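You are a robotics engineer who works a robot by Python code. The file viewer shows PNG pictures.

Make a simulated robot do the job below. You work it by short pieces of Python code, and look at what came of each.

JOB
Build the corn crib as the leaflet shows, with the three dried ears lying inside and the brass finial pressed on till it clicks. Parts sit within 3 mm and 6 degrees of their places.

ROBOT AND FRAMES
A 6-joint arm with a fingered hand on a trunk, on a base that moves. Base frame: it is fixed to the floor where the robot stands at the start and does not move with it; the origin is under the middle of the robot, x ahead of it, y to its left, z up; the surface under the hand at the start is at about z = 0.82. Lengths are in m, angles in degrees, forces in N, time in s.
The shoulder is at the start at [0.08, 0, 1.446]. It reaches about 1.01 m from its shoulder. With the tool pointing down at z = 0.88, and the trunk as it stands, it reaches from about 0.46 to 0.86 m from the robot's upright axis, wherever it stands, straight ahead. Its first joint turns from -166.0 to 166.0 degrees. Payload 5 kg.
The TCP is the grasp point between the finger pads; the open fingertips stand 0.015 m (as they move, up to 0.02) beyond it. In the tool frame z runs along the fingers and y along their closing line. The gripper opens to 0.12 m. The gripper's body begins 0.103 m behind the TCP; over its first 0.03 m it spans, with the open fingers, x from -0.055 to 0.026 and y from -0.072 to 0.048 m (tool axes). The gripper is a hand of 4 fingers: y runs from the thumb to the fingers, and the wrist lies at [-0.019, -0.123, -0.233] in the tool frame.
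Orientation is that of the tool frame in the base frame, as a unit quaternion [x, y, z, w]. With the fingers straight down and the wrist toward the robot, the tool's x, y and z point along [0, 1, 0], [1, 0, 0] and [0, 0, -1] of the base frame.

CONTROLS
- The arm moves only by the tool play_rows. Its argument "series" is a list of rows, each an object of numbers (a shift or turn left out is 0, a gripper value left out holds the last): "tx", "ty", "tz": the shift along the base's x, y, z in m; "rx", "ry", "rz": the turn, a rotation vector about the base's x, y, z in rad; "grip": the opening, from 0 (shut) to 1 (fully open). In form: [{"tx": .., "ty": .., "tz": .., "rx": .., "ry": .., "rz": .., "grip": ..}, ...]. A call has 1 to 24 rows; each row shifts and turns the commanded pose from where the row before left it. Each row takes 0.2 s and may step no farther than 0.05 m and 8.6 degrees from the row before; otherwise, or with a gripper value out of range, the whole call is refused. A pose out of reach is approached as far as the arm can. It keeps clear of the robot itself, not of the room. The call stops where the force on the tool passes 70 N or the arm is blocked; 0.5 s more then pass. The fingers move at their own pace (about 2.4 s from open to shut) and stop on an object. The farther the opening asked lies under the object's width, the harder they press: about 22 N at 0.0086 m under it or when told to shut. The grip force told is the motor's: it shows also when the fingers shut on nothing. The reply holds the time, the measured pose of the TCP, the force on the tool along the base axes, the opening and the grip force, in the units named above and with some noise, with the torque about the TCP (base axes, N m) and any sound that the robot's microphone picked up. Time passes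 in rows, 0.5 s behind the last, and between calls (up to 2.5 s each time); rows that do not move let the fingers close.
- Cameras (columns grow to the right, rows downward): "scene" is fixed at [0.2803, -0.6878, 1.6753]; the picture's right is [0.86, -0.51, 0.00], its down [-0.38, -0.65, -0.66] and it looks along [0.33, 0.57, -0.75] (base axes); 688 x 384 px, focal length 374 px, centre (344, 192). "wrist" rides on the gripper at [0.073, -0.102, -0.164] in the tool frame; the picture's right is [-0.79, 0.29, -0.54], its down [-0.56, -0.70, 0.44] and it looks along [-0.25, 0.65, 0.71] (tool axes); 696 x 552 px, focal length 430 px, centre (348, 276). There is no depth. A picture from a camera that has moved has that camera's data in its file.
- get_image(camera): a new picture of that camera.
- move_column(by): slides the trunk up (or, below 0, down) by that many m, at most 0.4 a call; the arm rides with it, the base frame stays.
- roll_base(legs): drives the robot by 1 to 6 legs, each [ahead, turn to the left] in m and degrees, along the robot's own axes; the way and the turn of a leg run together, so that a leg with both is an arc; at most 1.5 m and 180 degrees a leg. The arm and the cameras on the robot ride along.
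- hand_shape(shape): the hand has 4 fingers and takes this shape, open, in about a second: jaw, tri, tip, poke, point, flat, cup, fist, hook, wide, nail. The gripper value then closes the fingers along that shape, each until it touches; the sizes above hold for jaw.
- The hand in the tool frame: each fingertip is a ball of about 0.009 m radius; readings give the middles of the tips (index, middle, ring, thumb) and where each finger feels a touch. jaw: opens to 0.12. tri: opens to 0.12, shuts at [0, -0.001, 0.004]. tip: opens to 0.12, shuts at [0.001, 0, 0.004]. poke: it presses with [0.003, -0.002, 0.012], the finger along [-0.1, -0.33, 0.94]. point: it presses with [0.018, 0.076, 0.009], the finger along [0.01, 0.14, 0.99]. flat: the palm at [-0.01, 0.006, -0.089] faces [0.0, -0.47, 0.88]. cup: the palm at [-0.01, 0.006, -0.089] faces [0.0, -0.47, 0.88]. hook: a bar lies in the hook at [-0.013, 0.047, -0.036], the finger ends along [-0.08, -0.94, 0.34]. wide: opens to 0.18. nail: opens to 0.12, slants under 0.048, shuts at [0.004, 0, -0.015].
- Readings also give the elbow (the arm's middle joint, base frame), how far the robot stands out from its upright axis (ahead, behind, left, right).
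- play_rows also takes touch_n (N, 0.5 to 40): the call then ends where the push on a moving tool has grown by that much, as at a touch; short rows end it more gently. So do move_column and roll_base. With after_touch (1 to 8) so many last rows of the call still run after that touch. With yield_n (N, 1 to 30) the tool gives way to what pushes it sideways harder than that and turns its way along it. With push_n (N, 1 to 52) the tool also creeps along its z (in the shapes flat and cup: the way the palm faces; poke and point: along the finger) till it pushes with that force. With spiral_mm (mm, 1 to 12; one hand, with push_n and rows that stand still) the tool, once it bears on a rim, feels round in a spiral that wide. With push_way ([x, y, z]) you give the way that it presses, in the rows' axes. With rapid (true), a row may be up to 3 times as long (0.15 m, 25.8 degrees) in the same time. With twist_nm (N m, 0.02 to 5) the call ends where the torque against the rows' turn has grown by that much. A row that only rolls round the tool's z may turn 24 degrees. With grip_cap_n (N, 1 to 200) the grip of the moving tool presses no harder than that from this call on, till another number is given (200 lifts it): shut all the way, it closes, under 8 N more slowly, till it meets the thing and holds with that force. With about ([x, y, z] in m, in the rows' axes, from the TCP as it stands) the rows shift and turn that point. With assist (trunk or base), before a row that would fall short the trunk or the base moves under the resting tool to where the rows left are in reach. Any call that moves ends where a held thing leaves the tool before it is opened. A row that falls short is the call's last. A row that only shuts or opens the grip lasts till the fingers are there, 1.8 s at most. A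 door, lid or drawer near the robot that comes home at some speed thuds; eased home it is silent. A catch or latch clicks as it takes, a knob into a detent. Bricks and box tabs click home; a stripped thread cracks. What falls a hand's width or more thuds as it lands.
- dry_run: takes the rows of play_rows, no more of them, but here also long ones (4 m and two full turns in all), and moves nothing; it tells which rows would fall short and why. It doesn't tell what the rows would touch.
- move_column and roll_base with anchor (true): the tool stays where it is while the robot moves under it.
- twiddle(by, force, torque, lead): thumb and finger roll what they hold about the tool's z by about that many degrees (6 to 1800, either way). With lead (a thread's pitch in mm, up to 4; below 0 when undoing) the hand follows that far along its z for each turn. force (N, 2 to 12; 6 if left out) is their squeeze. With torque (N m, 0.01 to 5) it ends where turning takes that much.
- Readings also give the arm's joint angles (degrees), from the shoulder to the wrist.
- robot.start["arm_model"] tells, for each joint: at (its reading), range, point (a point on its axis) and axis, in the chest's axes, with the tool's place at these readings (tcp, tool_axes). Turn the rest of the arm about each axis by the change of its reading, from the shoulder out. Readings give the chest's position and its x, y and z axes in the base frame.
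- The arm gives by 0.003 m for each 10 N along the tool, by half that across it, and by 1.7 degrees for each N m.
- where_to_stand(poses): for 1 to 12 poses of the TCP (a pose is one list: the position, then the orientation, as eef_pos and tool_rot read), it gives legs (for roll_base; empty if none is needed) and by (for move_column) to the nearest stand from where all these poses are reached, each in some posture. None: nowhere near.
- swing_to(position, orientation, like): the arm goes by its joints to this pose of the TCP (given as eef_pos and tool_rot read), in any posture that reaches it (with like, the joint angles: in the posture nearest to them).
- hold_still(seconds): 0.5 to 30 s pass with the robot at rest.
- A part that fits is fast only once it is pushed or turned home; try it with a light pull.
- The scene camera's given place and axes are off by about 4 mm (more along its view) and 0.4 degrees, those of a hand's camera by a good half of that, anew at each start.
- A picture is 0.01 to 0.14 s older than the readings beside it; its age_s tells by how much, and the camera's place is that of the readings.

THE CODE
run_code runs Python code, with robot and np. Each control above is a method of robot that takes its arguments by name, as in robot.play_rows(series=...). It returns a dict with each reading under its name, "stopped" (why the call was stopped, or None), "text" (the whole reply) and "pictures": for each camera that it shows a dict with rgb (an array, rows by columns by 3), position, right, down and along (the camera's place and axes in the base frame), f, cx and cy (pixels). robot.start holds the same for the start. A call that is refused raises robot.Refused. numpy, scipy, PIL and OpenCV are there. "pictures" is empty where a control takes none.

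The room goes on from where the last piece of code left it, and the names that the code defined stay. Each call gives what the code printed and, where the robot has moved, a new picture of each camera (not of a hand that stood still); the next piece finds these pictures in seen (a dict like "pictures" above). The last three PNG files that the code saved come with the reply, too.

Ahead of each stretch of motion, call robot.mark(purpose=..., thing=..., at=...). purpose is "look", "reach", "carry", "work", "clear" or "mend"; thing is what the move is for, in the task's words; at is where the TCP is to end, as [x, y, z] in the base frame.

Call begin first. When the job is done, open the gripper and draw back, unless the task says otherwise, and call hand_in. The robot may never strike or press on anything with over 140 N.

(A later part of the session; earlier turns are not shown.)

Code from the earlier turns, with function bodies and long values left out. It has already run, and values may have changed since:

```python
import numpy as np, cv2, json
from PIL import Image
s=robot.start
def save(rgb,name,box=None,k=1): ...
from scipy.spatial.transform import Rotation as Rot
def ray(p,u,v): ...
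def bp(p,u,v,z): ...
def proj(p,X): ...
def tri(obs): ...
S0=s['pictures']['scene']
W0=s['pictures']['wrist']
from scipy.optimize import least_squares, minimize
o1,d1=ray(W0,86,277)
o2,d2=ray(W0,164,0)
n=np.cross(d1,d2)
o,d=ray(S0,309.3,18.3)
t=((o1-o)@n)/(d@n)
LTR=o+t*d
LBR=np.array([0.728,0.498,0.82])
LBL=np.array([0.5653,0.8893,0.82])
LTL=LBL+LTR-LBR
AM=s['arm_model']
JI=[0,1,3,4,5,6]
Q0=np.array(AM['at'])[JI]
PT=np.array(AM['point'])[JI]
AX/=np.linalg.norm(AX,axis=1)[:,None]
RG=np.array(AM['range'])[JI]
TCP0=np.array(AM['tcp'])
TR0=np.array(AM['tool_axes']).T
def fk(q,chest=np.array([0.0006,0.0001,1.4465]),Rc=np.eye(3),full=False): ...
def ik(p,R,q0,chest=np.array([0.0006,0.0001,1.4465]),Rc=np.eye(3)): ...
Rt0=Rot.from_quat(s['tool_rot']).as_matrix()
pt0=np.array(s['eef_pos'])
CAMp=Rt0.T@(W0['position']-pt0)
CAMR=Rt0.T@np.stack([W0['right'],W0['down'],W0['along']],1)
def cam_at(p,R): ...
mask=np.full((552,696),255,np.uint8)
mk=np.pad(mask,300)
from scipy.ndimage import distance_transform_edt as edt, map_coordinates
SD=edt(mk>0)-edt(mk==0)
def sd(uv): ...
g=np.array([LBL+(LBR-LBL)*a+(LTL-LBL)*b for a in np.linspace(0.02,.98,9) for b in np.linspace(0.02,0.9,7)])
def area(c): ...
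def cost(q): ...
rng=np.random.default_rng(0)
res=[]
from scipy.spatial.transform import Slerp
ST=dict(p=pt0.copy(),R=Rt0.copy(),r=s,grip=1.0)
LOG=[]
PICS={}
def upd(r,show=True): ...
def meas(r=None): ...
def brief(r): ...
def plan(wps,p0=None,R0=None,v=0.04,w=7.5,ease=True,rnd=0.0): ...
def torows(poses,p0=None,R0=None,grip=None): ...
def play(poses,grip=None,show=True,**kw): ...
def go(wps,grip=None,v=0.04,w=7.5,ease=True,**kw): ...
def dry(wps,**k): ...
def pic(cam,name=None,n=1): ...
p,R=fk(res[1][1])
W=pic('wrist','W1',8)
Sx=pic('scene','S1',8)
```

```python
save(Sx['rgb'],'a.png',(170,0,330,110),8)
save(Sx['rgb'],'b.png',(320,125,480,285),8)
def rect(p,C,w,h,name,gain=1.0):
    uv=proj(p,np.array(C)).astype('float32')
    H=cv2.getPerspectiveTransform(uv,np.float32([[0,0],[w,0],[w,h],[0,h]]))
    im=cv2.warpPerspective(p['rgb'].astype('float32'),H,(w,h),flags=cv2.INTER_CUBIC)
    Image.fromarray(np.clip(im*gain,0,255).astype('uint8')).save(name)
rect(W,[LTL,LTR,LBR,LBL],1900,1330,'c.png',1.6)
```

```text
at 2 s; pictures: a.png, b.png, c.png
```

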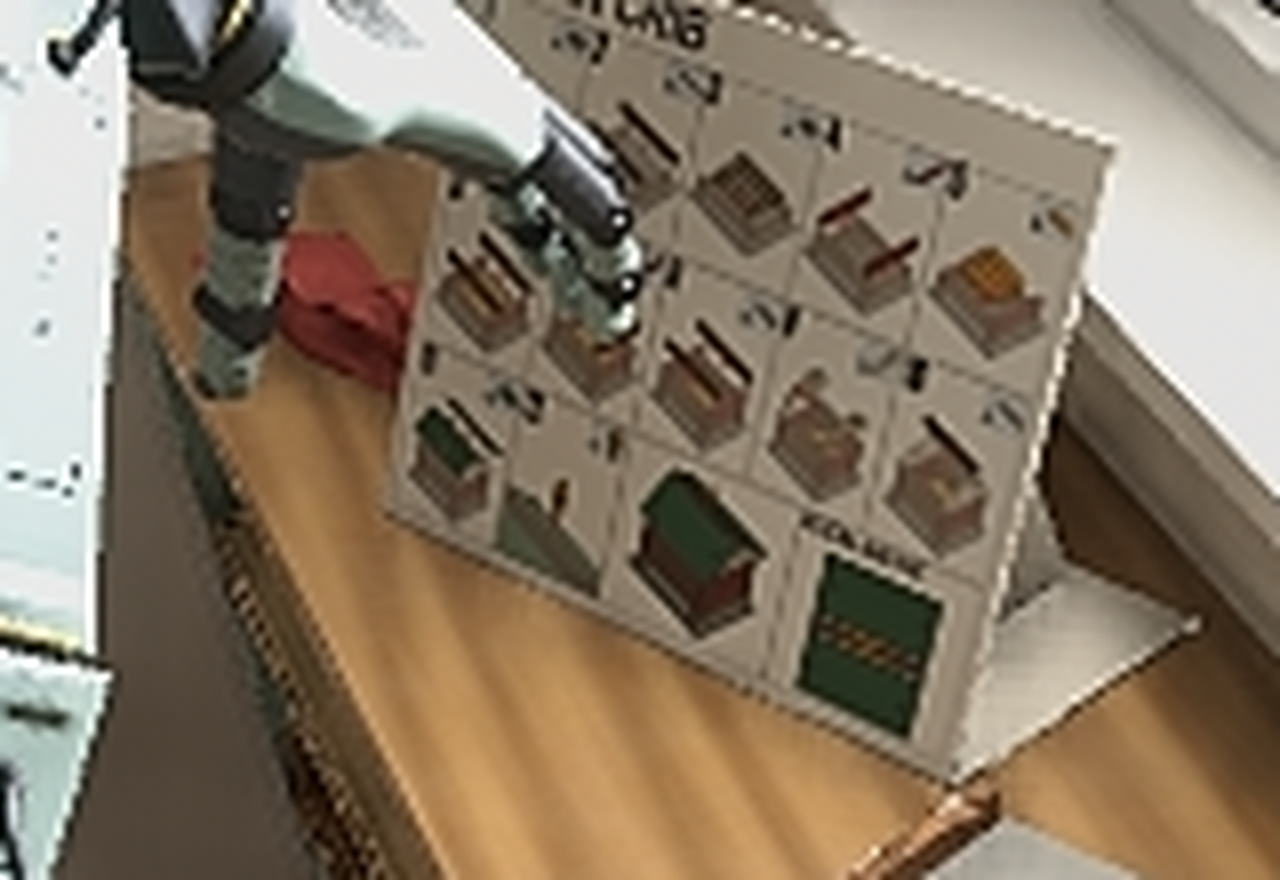

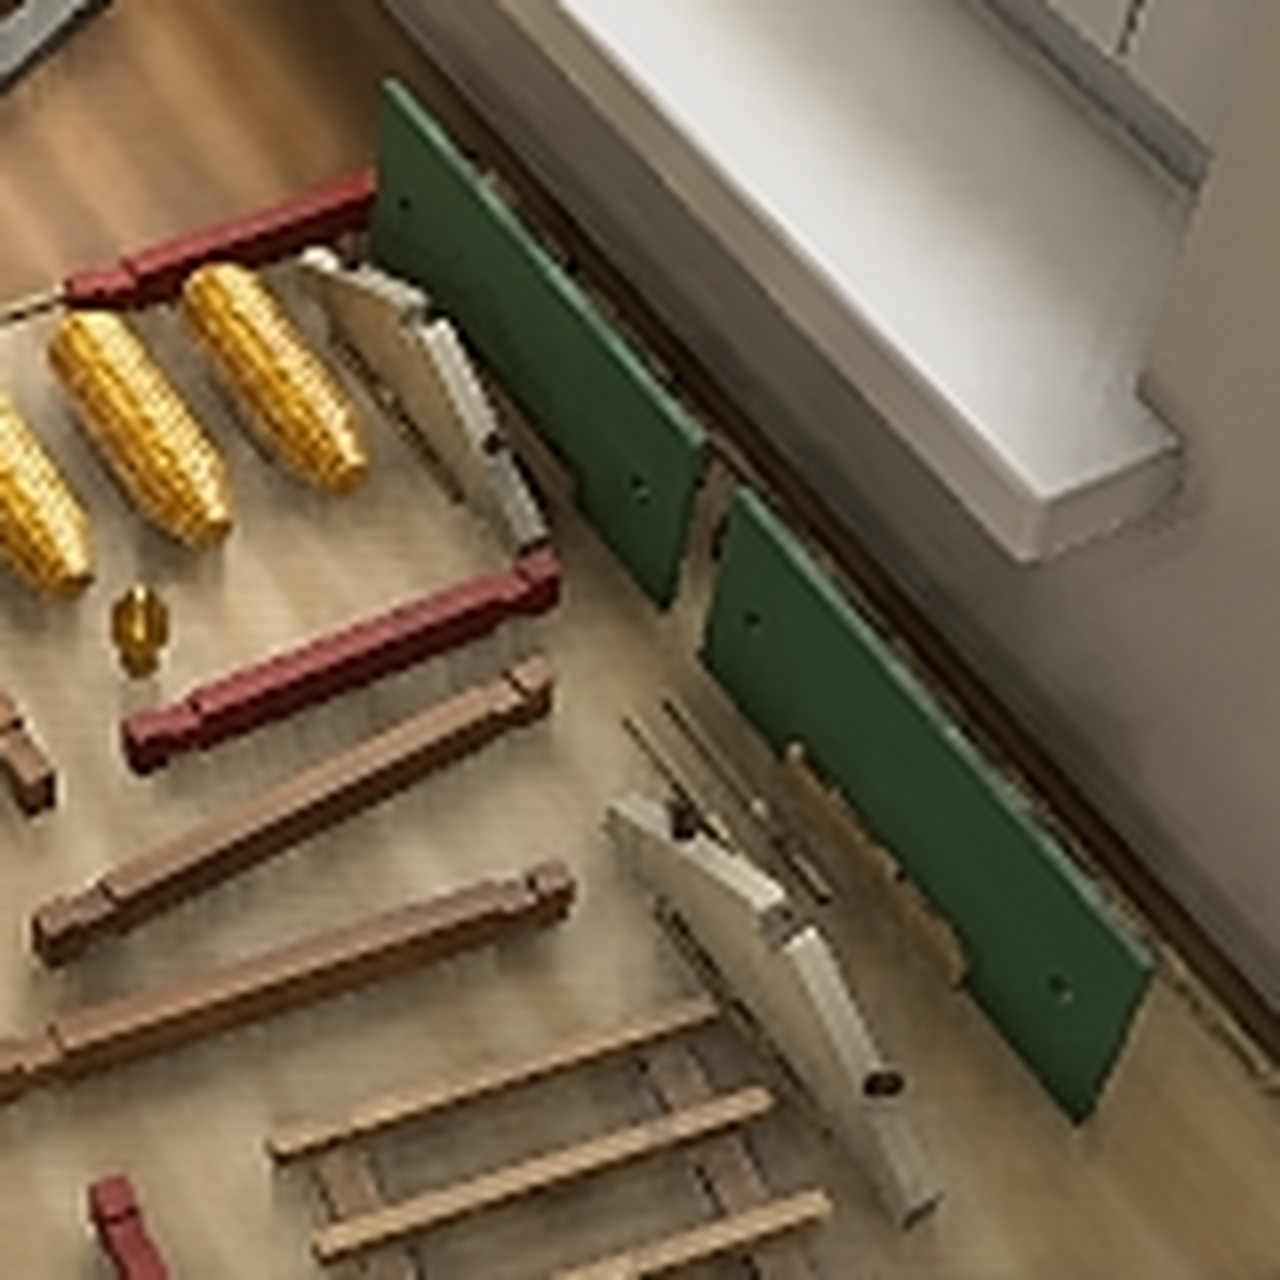

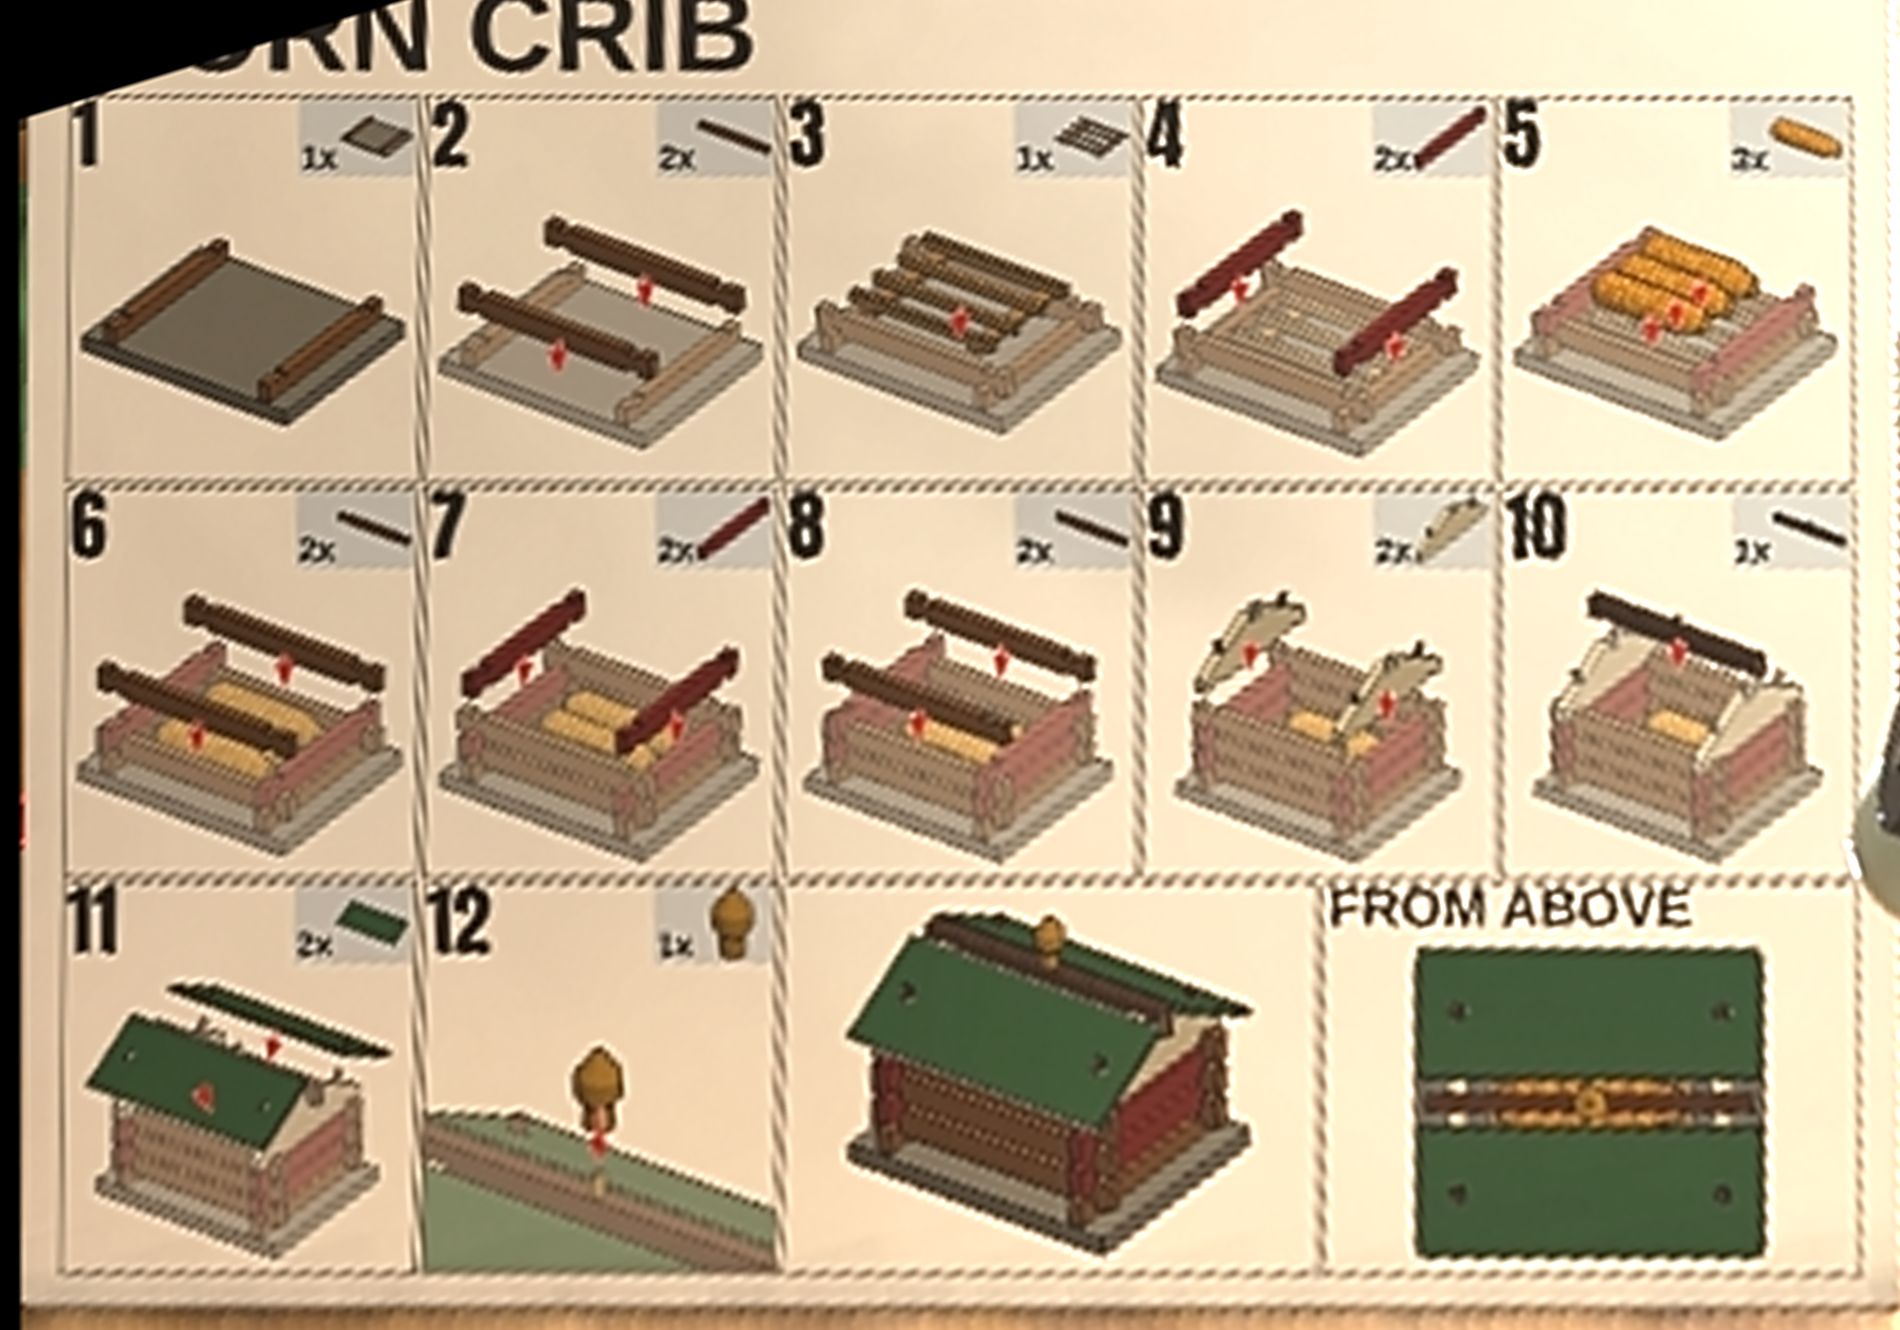

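```python
from PIL import ImageDraw
def ortho(p,x0,x1,y0,y1,z,name=None,ppm=2000,gain=1.0,grid=0.05,marks=None,gam=1.0):
    # image: up=+x, left=+y
    H=int((x1-x0)*ppm);Wd=int((y1-y0)*ppm)
    xs=x1-(np.arange(H)+.5)/ppm;ys=y1-(np.arange(Wd)+.5)/ppm
    X,Y=np.meshgrid(xs,ys,indexing='ij')
    uv=proj(p,np.stack([X,Y,np.full_like(X,z)],-1)).astype('float32')
    im=cv2.remap(np.asarray(p['rgb']).astype('float32'),uv[...,0]+PO,uv[...,1]+PO,cv2.INTER_CUBIC)
    im=255*np.clip(im*gain/255,0,1)**gam
    I=Image.fromarray(im.astype('uint8'));D=ImageDraw.Draw(I)
    if grid:
        for x in np.arange(np.ceil(x0/grid)*grid,x1,grid):
            D.text((2,(x1-x)*ppm-5),f'{x:.3f}',fill=(0,255,255))
            for y in np.arange(np.ceil(y0/grid)*grid,y1,grid):
                a,b=(y1-y)*ppm,(x1-x)*ppm;D.line([a-4,b,a+4,b],fill=(0,255,255));D.line([a,b-4,a,b+4],fill=(0,255,255))
        for y in np.arange(np.ceil(y0/grid)*grid,y1,grid): D.text(((y1-y)*ppm-12,2),f'{y:.3f}',fill=(0,255,255))
    if name: I.save(name)
    return I
PO=-0.5
ortho(Sx,0.40,0.95,-0.52,0.48,0.84,'a.png',ppm=1800,gam=0.8)
save(Sx['rgb'],'b.png',(0,0,688,384),2.6)
```

```text
at 2 s; pictures: a.png, b.png
```

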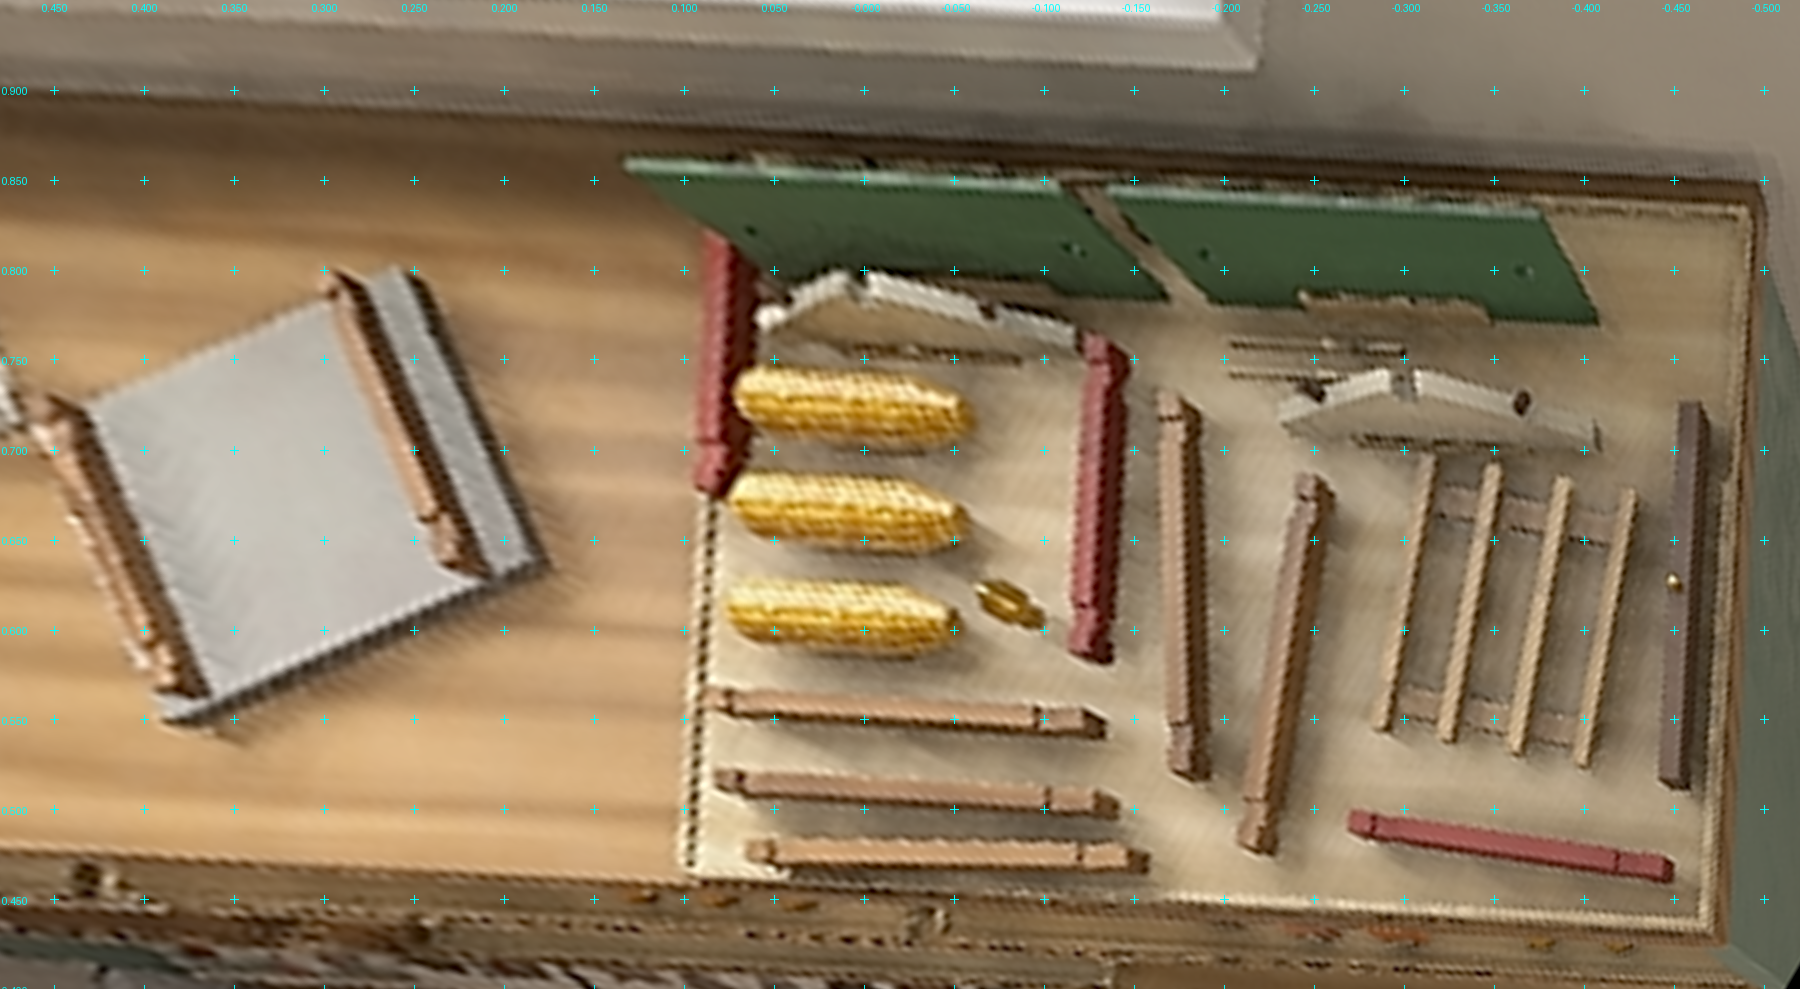

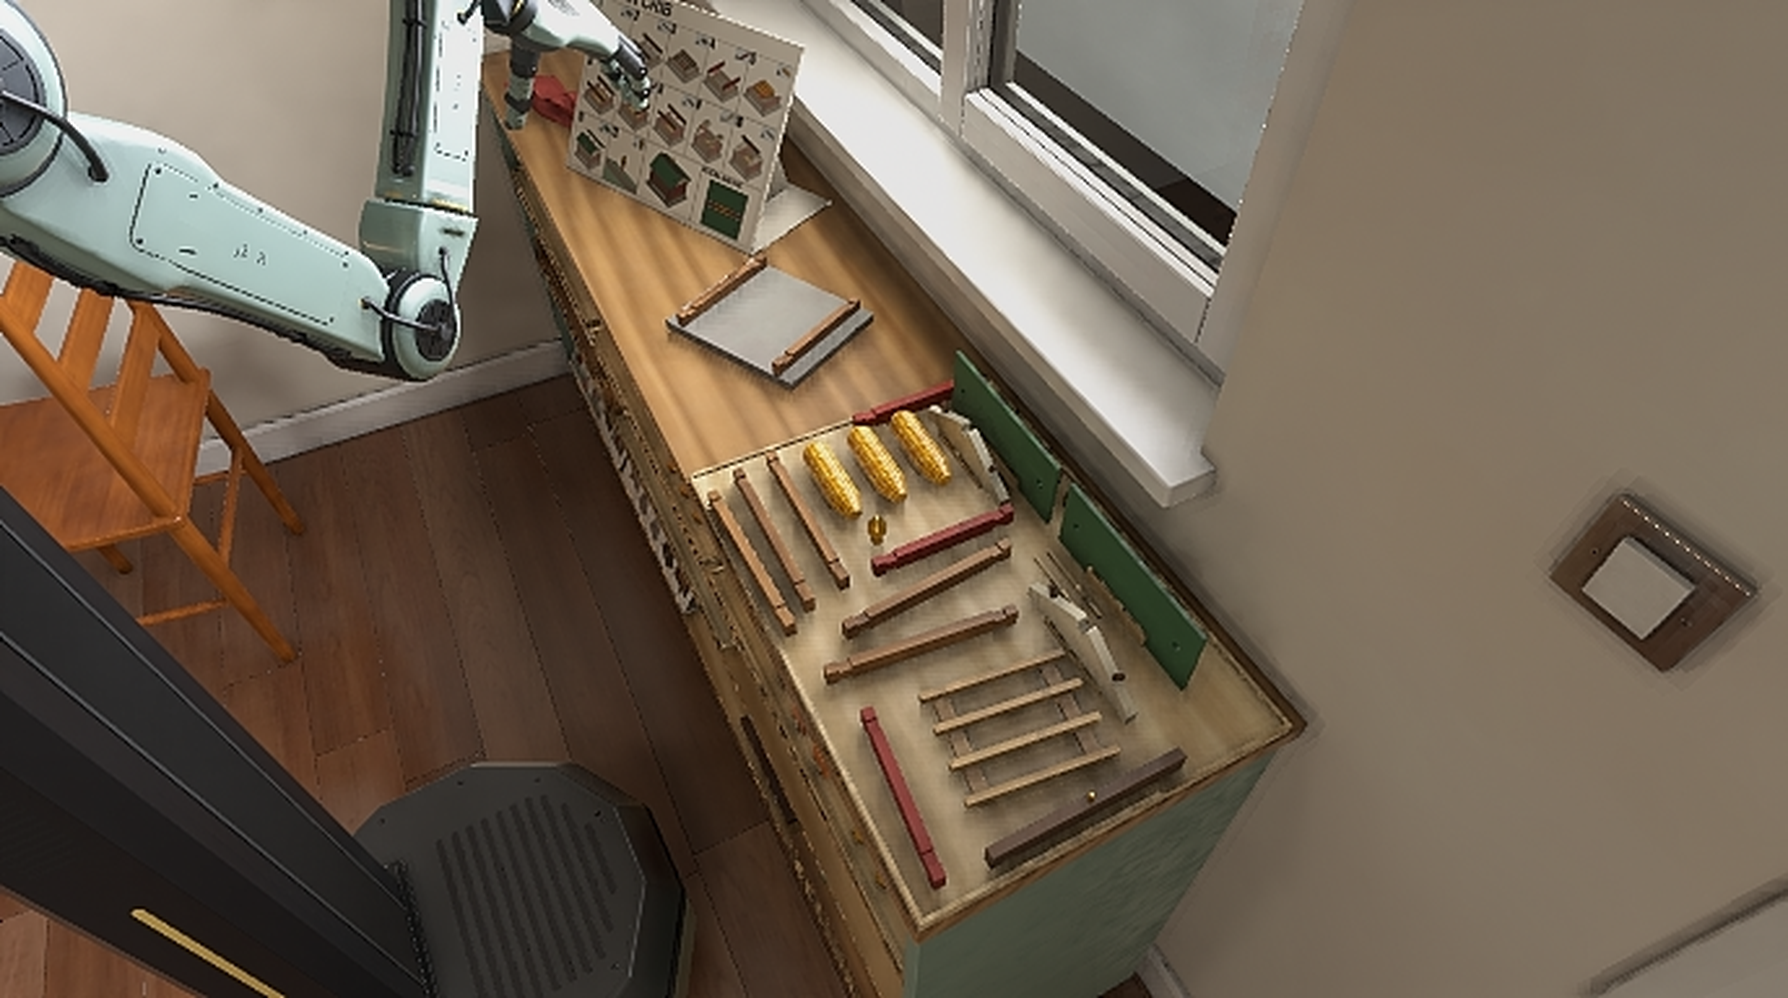

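```python
def zoom(p,box,k,name,gam=1.0,gain=1.0,step=10,pts=None,lines=None):
    a=np.asarray(p['rgb']).astype('float32');a=255*np.clip(a*gain/255,0,1)**gam
    x0,y0,x1,y1=[int(b) for b in box];x0=max(x0,0);y0=max(y0,0);x1=min(x1,a.shape[1]);y1=min(y1,a.shape[0])
    im=cv2.resize(a[y0:y1,x0:x1],None,fx=k,fy=k,interpolation=cv2.INTER_CUBIC)
    I=Image.fromarray(np.clip(im,0,255).astype('uint8'));D=ImageDraw.Draw(I)
    if step:
        for u in range((x0//step+1)*step,x1,step): D.line([(u-x0)*k,0,(u-x0)*k,6],fill=(0,255,255));D.text(((u-x0)*k-8,7),str(u),fill=(0,255,255))
        for v in range((y0//step+1)*step,y1,step): D.line([0,(v-y0)*k,6,(v-y0)*k],fill=(0,255,255));D.text((8,(v-y0)*k-5),str(v),fill=(0,255,255))
    if pts is not None:
        for u,v in pts: a_,b_=(u-x0)*k,(v-y0)*k;D.ellipse([a_-2,b_-2,a_+2,b_+2],fill=(0,255,0))
    if lines is not None:
        for A,B in lines: D.line([(A[0]-x0)*k,(A[1]-y0)*k,(B[0]-x0)*k,(B[1]-y0)*k],fill=(0,255,255))
    if name: I.save(name)
    return I
zoom(PICS['W0'],(470,430,660,552),8,'a.png',gam=0.6)
zoom(Sx,(360,125,440,215),14,'b.png',gam=0.6)
def plane(p,a,b):
    o,d1=ray(p,*a);o,d2=ray(p,*b);n=np.cross(d1,d2);return n/np.linalg.norm(n),o
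def hit(p,uv,pl):
    o,d=ray(p,*uv);n,o1=pl;return o+d*((o1-o)@n)/(d@n)
pl=plane(W0,(152,48),(350,225))
print(hit(Sx,(320+1040/8,125+500/8),pl),hit(Sx,(320+560/8,125+0),pl))
zoom(PICS['W0'],(100,0,420,340),4,'c.png',step=20)
```

```text
[ 0.9325 -0.2009  0.8472] [0.9016 0.0756 0.9051]
at 2 s; pictures: a.png, b.png, c.png
```

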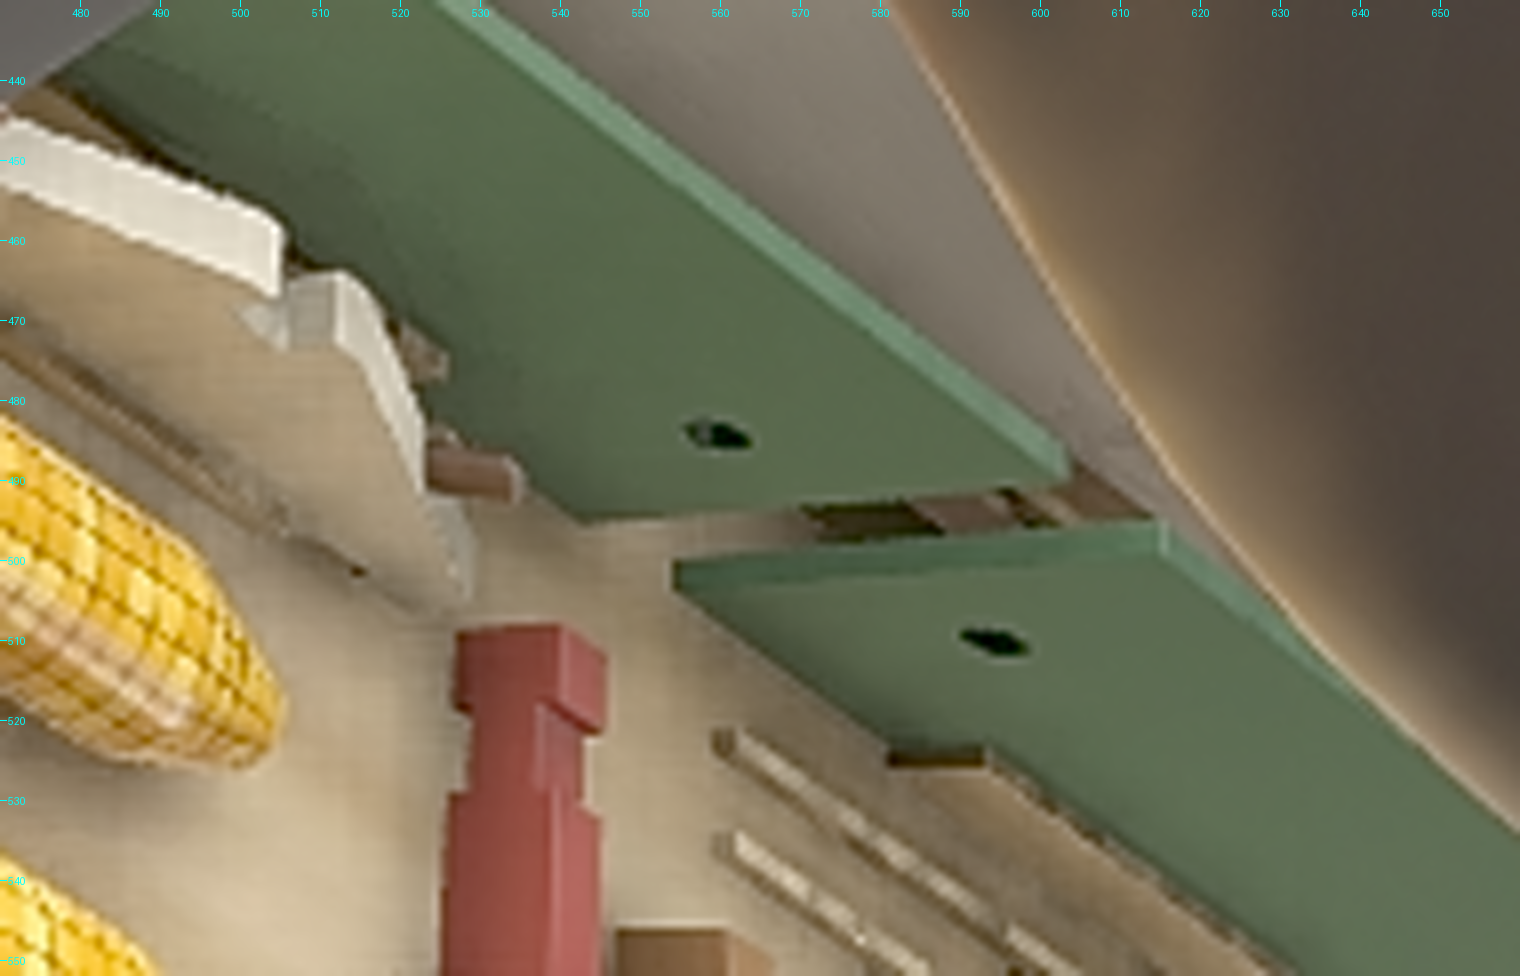

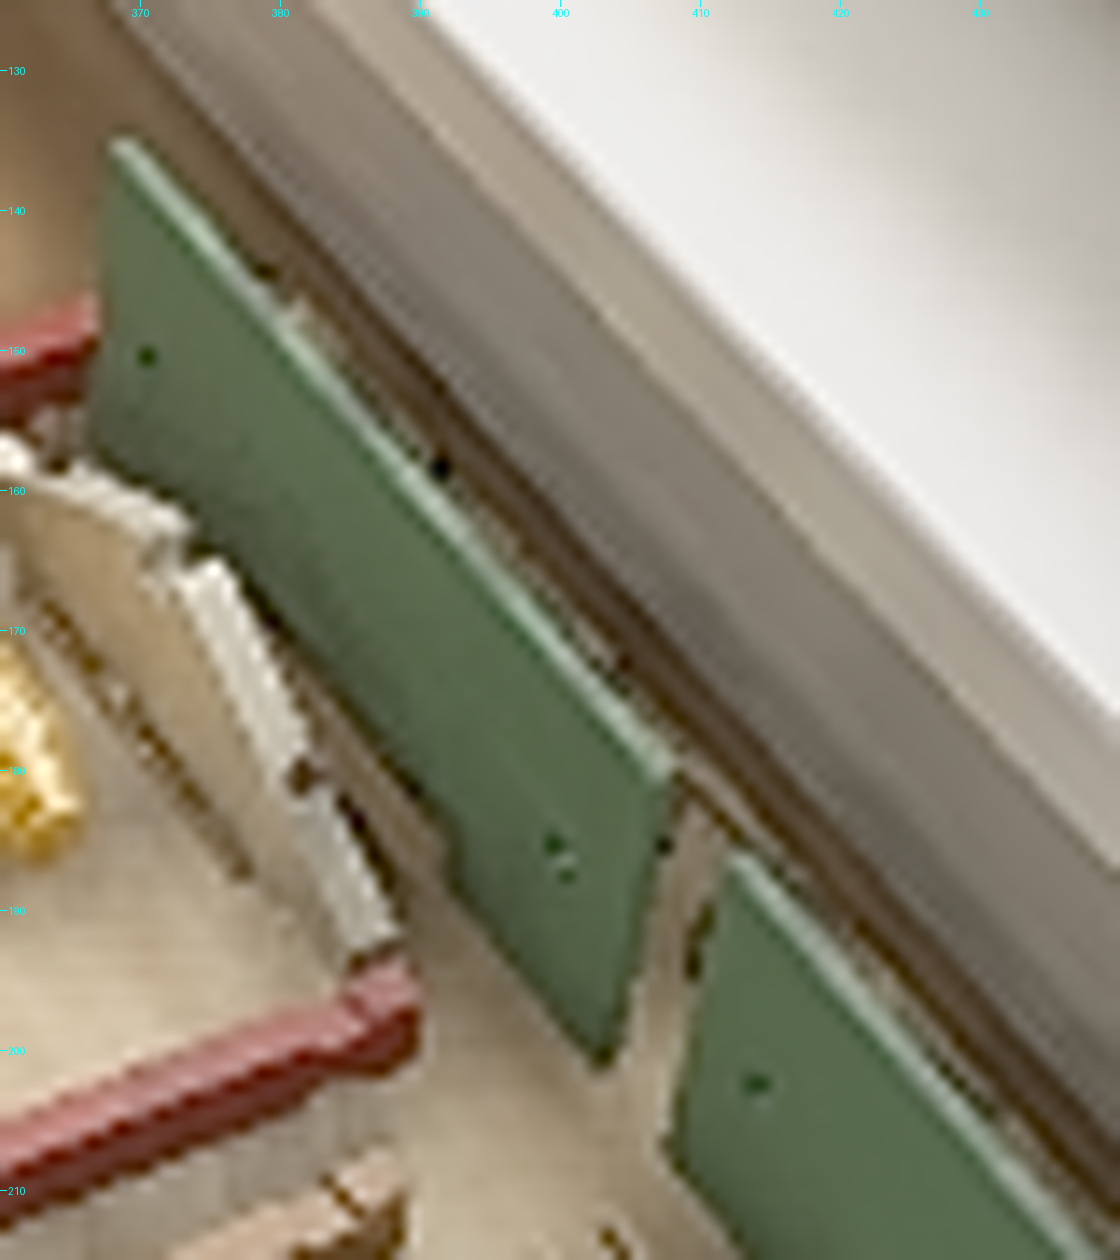

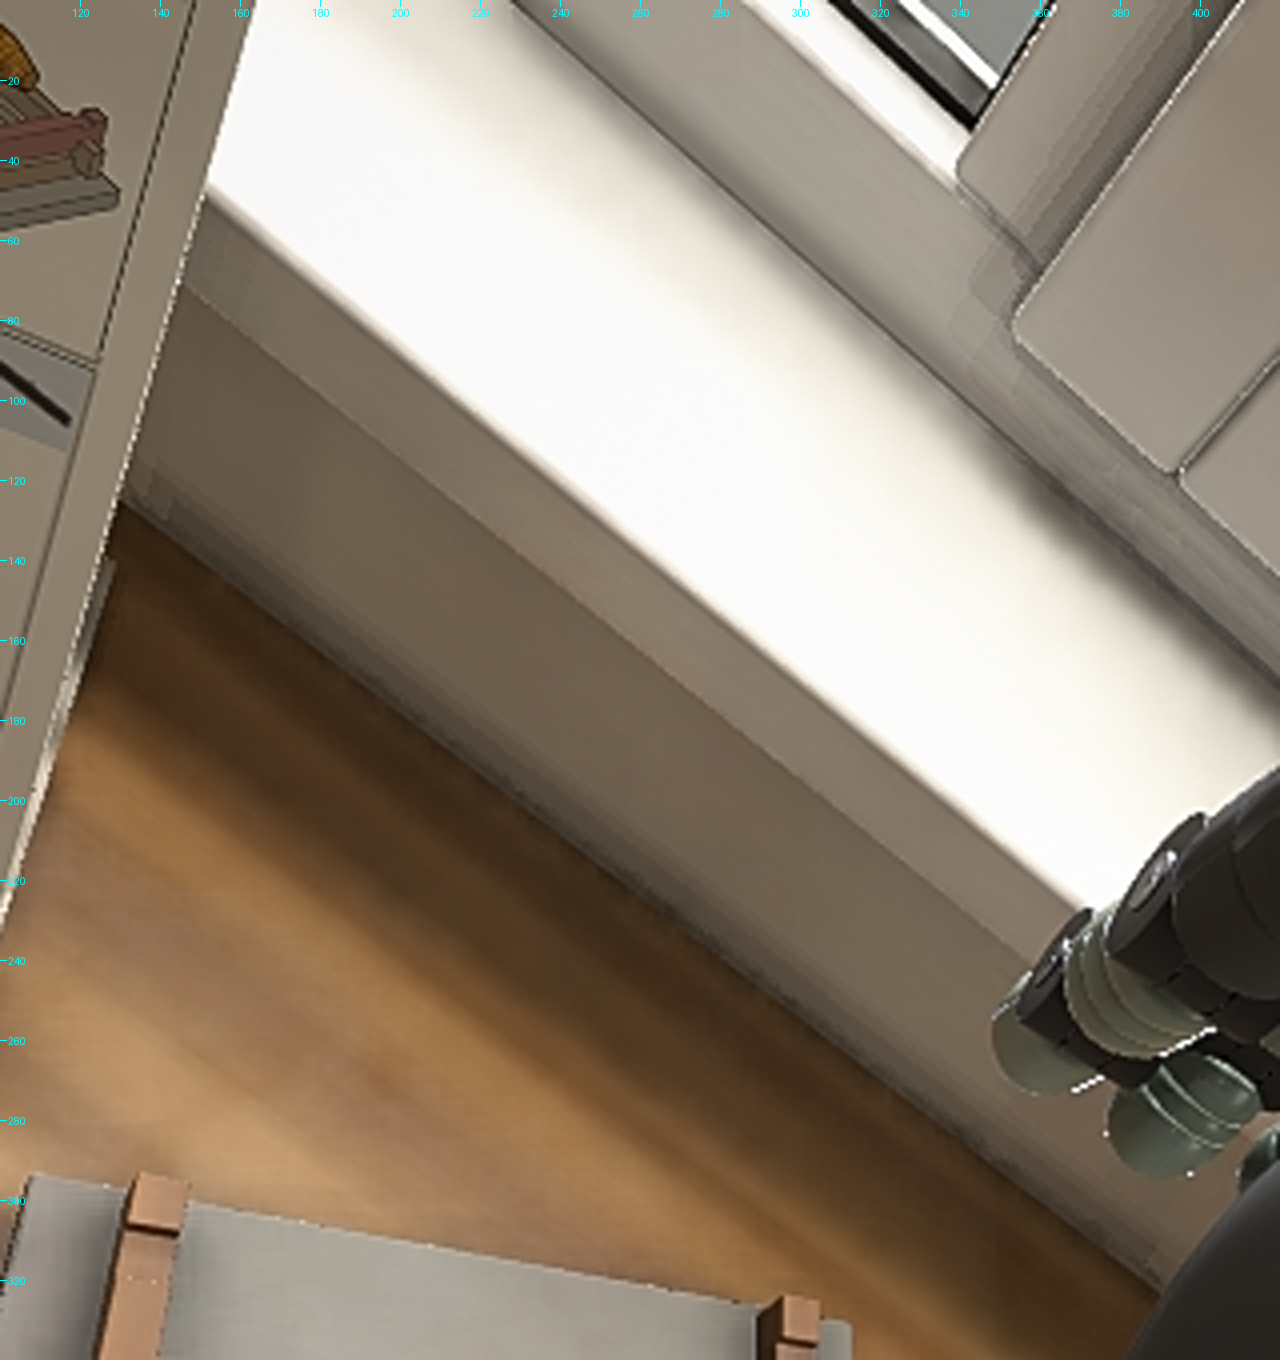

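```python
RD=np.array([[0,1,0],[1,0,0],[0,0,-1.]])
def Rz(a): return Rot.from_euler('z',a,degrees=True).as_matrix()
def Rx(a): return Rot.from_euler('x',a,degrees=True).as_matrix()
def Ry(a): return Rot.from_euler('y',a,degrees=True).as_matrix()
def Rd(yaw,pitch=0,roll=0): return Rz(yaw)@RD@Rx(pitch)@Ry(roll)
def preview(p,R,src=None,z=0.835):
    src=src or Sx;c=cam_at(np.array(p),R);U,V=np.meshgrid(np.arange(696)+.5,np.arange(552)+.5)
    d=c['along']+c['right']*((U-348)/429.7)[...,None]+c['down']*((V-276)/429.7)[...,None]
    t=(z-c['position'][2])/np.minimum(d[...,2],-1e-3);X=c['position']+d*t[...,None]
    uv=proj(src,X).astype('float32')
    im=cv2.remap(src['rgb'].astype('float32'),uv[...,0],uv[...,1],cv2.INTER_LINEAR);im[mask==0]*=0.3
    return im.astype('uint8')
def curq(): return np.array(ST['r']['joint angles'])[JI]
# sill: wall junction
for xw in(0.875,0.89):
    o,d=ray(Sx,320+1180/8,125+445/8);X=o+d*(xw-o[0])/d[0];print(X,bp(Sx,320+1040/8,125+500/8,X[2]))
c=[((0.66,0.36,1.05),Rd(-45)),((0.69,0.2,1.05),Rd(-75)),((0.70,0.06,1.03),Rd(-90)),((0.66,-0.08,1.0),Rd(-90)),((0.62,-0.18,0.95),Rd(-90)),((0.62,-0.18,0.88),Rd(-90))]
q=curq();ims=[]
for p,R in c:
    q,e=ik(np.array(p),R,q);print(q.round(0),round(e,4),fk(q,full=True)[2][2]);ims.append(preview(p,R))
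Image.fromarray(np.vstack([np.hstack(ims[:3]),np.hstack(ims[3:])])).save('a.png')
```

```text
[ 0.875  -0.2882  0.9884] [ 0.8214 -0.2839  0.9884]
[ 0.89   -0.2782  0.971 ] [ 0.835  -0.2737  0.971 ]
[ -42.   45.   67.  -39. -106.   74.] 0.0 [0.3156 0.2127 1.1883]
[ -29.   45.   67.  -41. -115.   87.] 0.0102 [0.3548 0.1535 1.1849]
[ -17.   42.   69.  -41. -115.   90.] 0.0162 [0.3671 0.0866 1.1679]
[  -4.   31.   86.  -41. -113.   76.] 0.0 [0.3202 0.0184 1.1157]
[   6.   23.   90.  -38. -104.   71.] 0.0 [ 0.2743 -0.0212  1.087 ]
[  6.  21.  81. -37. -96.  78.] 0.0 [ 0.2621 -0.0199  1.0806]
at 2 s; pictures: none, as the robot has not moved
```

View /workdir/runs/start0/a.png

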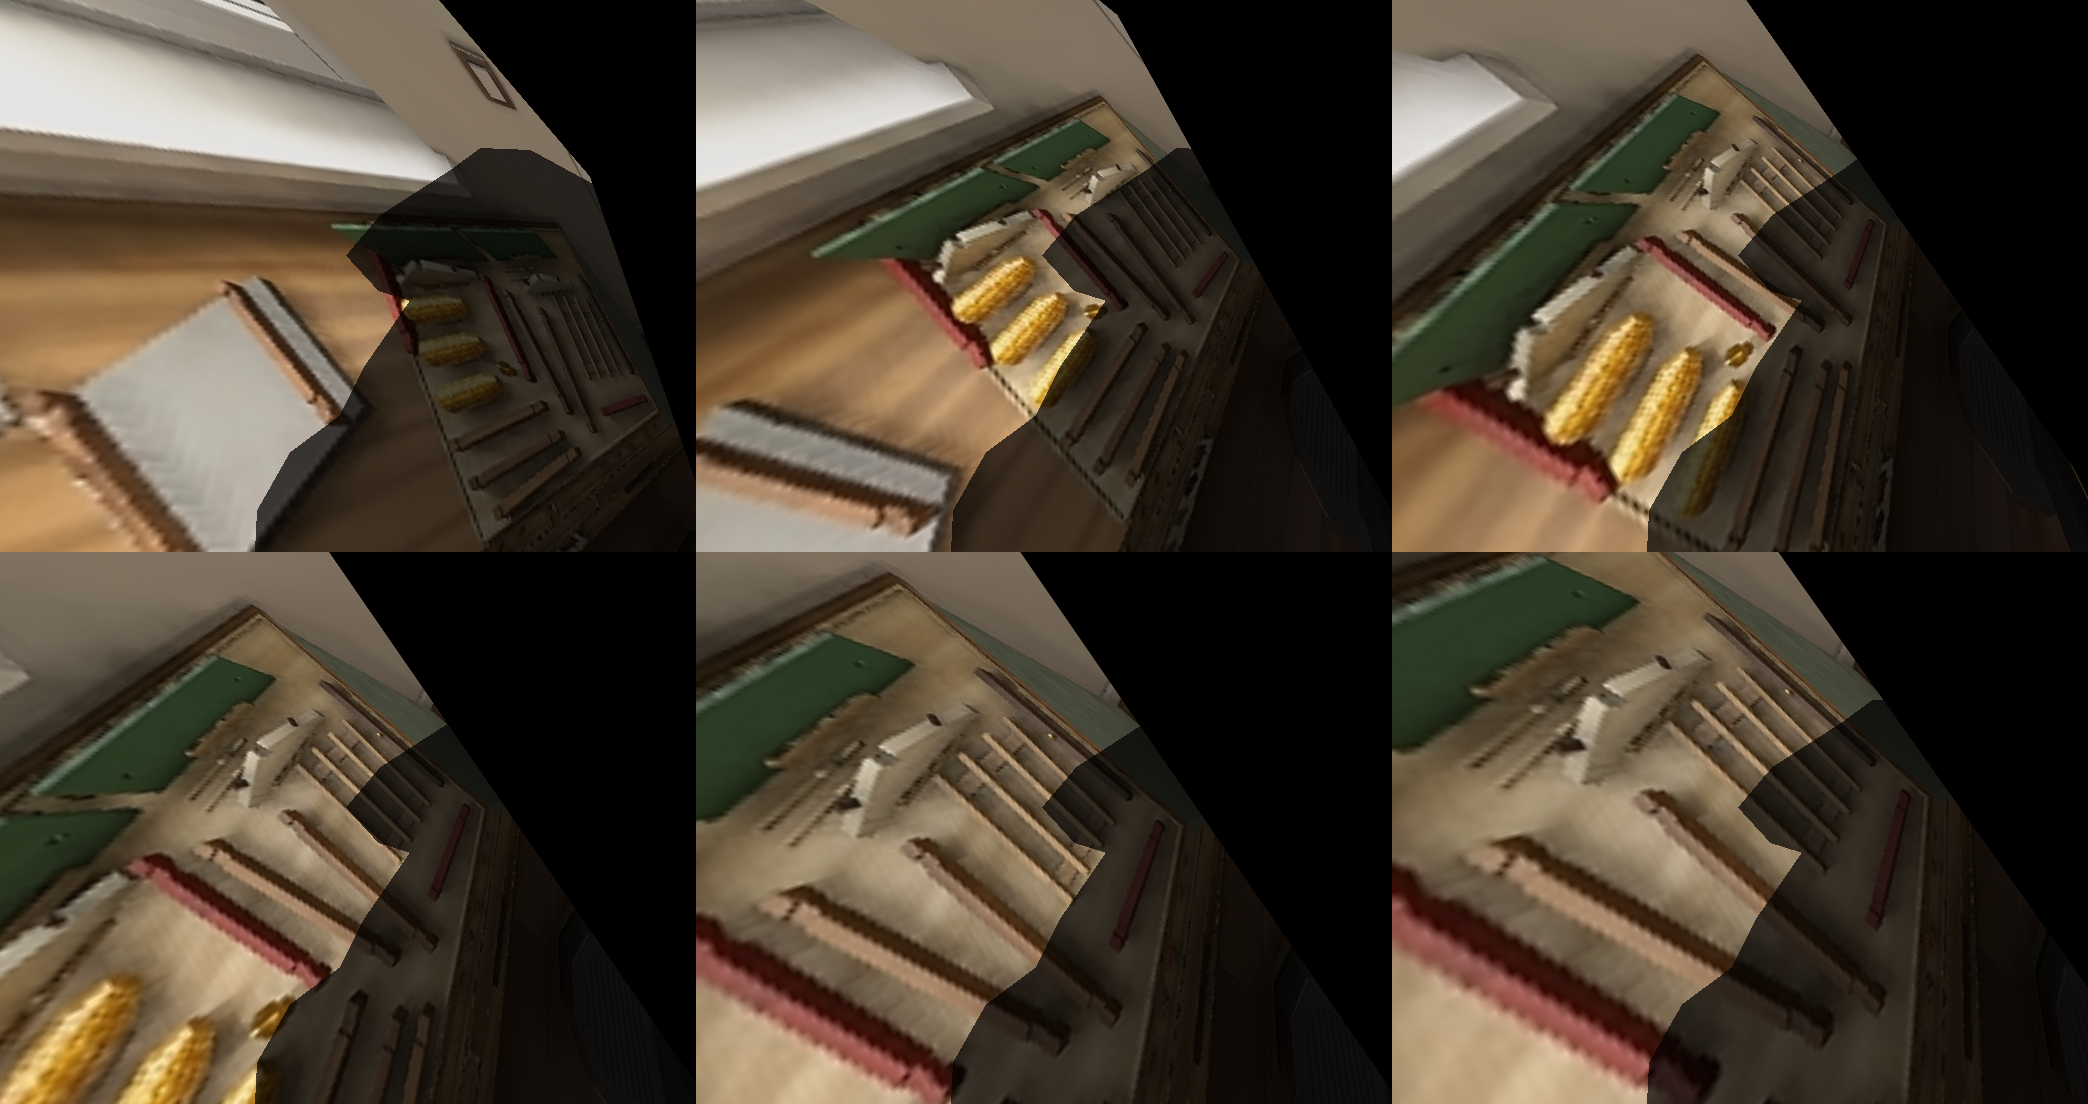

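```python
def chest():
    r=ST['r'];return np.array(r['chest position']),np.array(r['chest axes']).T
def chk(c,q=None,ch=None,Rc=None):
    q=curq() if q is None else q
    if ch is None: ch,Rc=chest()
    if Rc is None: Rc=np.eye(3)
    for p,R in c:
        q,e=ik(np.array(p),R,q,ch,Rc);print(np.array(p),q.round(0),round(e,4),'cam',cam_at(np.array(p),R)['position'])
    return q
for dz in (0,0.1):
    print(dz)
    chk([((0.65,0.36,1.02),Rd(-40)),((0.735,0.12,0.97),Rd(-90)),((0.735,0.12,0.97),Rd(-90,0,8)),((0.735,0.12,0.97),Rd(-90,0,-8)),((0.735,0.12,0.97),Rd(-80,8,0)),((0.75,0.12,0.98),Rd(-75,8,0)),((0.62,-0.18,0.90),Rd(-90)),
     ((0.62,0.30,0.85),Rd(23)),((0.74,0.35,0.85),Rd(23)),((0.65,0.41,0.87),Rd(-67)),((0.71,0.25,0.87),Rd(-67)),((0.475,-0.05,0.84),Rd(0)),((0.48,-0.37,0.84),Rd(-8)),((0.62,-0.46,0.84),Rd(-92)),((0.79,-0.3,0.9),Rd(-3)),((0.76,0.07,0.84),Rd(-92))],ch=np.array([0,0,1.4465+dz]))
```

```text
0
[0.65 0.36 1.02] [ -42.   41.   70.  -38. -102.   71.] 0.0 cam [0.6198 0.482  1.1837]
[0.735 0.12  0.97 ] [ -21.   51.   44.  -36. -106.  105.] 0.0 cam [0.8091 0.2215 1.1337]
[0.735 0.12  0.97 ] [ -22.   44.   56.  -38. -105.  106.] 0.0 cam [0.7856 0.2215 1.1424]
[0.735 0.12  0.97 ] [-20.  66.  12. -32. -98. 109.] 0.0004 cam [0.8311 0.2215 1.1218]
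[0.735 0.12  0.97 ] [ -18.   45.   58.  -30. -105.   91.] 0.0 cam [0.7944 0.2094 1.1462]
[0.75 0.12 0.98] [ -18.   46.   57.  -30. -102.   86.] 0.0 cam [0.8014 0.2143 1.1562]
[ 0.62 -0.18  0.9 ] [  6.  22.  83. -37. -98.  76.] 0.0 cam [ 0.6941 -0.0785  1.0637]
[0.62 0.3  0.85] [-28.  16.  83.  -4. -62.   6.] 0.0 cam [0.4976 0.3285 1.0137]
[0.74 0.35 0.85] [-27.  40.  44.  -3. -47.   6.] 0.0 cam [0.6176 0.3785 1.0137]
[0.65 0.41 0.87] [-45.  59.  12. -34. -83. 120.] 0.0368 cam [0.6785 0.5324 1.0337]
[0.71 0.25 0.87] [-32.  55.  17. -37. -81. 108.] 0.0 cam [0.7385 0.3724 1.0337]
[ 0.475 -0.05   0.84 ] [ 14. -14. 116.   9. -66. -15.] 0.0 cam [0.3735 0.0241 1.0037]
[ 0.48 -0.37  0.84] [ 53.  12.  88.  27. -73. -47.] 0.0 cam [ 0.3898 -0.2825  1.0037]
[ 0.62 -0.46  0.84] [ 33.  40.  41. -35. -65.  70.] 0.0 cam [ 0.6976 -0.3611  1.0037]
[ 0.79 -0.3   0.9 ] [ 28.  48.  36.  19. -52. -33.] 0.0 cam [ 0.6925 -0.2207  1.0637]
[0.76 0.07 0.84] [-16.  56.  12. -35. -79. 118.] 0.0279 cam [0.8376 0.1689 1.0037]
0.1
[0.65 0.36 1.02] [-42.  39.  57. -37. -90.  80.] 0.0 cam [0.6198 0.482  1.1837]
[0.735 0.12  0.97 ] [-21.  58.  12. -34. -84. 119.] 0.0087 cam [0.8091 0.2215 1.1337]
[0.735 0.12  0.97 ] [-22.  47.  33. -37. -89. 118.] 0.0 cam [0.7856 0.2215 1.1424]
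[0.735 0.12  0.97 ] [-20.  59.  12. -32. -88. 113.] 0.0293 cam [0.8311 0.2215 1.1218]
[0.735 0.12  0.97 ] [-18.  46.  38. -29. -89. 100.] 0.0 cam [0.7944 0.2094 1.1462]
[0.75 0.12 0.98] [-18.  47.  37. -29. -87.  95.] 0.0 cam [0.8014 0.2143 1.1562]
[ 0.62 -0.18  0.9 ] [  6.  22.  67. -37. -85.  86.] 0.0 cam [ 0.6941 -0.0785  1.0637]
[0.62 0.3  0.85] [-28.  18.  63.  -5. -45.   7.] 0.0 cam [0.4976 0.3285 1.0137]
[0.74 0.35 0.85] [-27.  47.  12.  -7. -21.  10.] 0.0241 cam [0.6176 0.3785 1.0137]
[0.65 0.41 0.87] [-45.  52.  12. -34. -73. 123.] 0.0752 cam [0.6785 0.5324 1.0337]
[0.71 0.25 0.87] [-32.  50.  12. -38. -69. 114.] 0.04 cam [0.7385 0.3724 1.0337]
[ 0.475 -0.05   0.84 ] [  26.   33.    2. -107.   30.   88.] 0.1885 cam [0.3735 0.0241 1.0037]
[ 0.48 -0.37  0.84] [  56.   45.    2. -127.   40.   91.] 0.0751 cam [ 0.3898 -0.2825  1.0037]
[ 0.62 -0.46  0.84] [ 33.  47.  12. -45. -45.  87.] 0.0281 cam [ 0.6976 -0.3611  1.0037]
[ 0.79 -0.3   0.9 ] [ 28.  52.  12.  28. -30. -44.] 0.0282 cam [ 0.6925 -0.2207  1.0637]
[0.76 0.07 0.84] [-15.  49.  12. 144.  69. -58.] 0.0701 cam [0.8376 0.1689 1.0037]
at 2 s; pictures: none, as the robot has not moved
```

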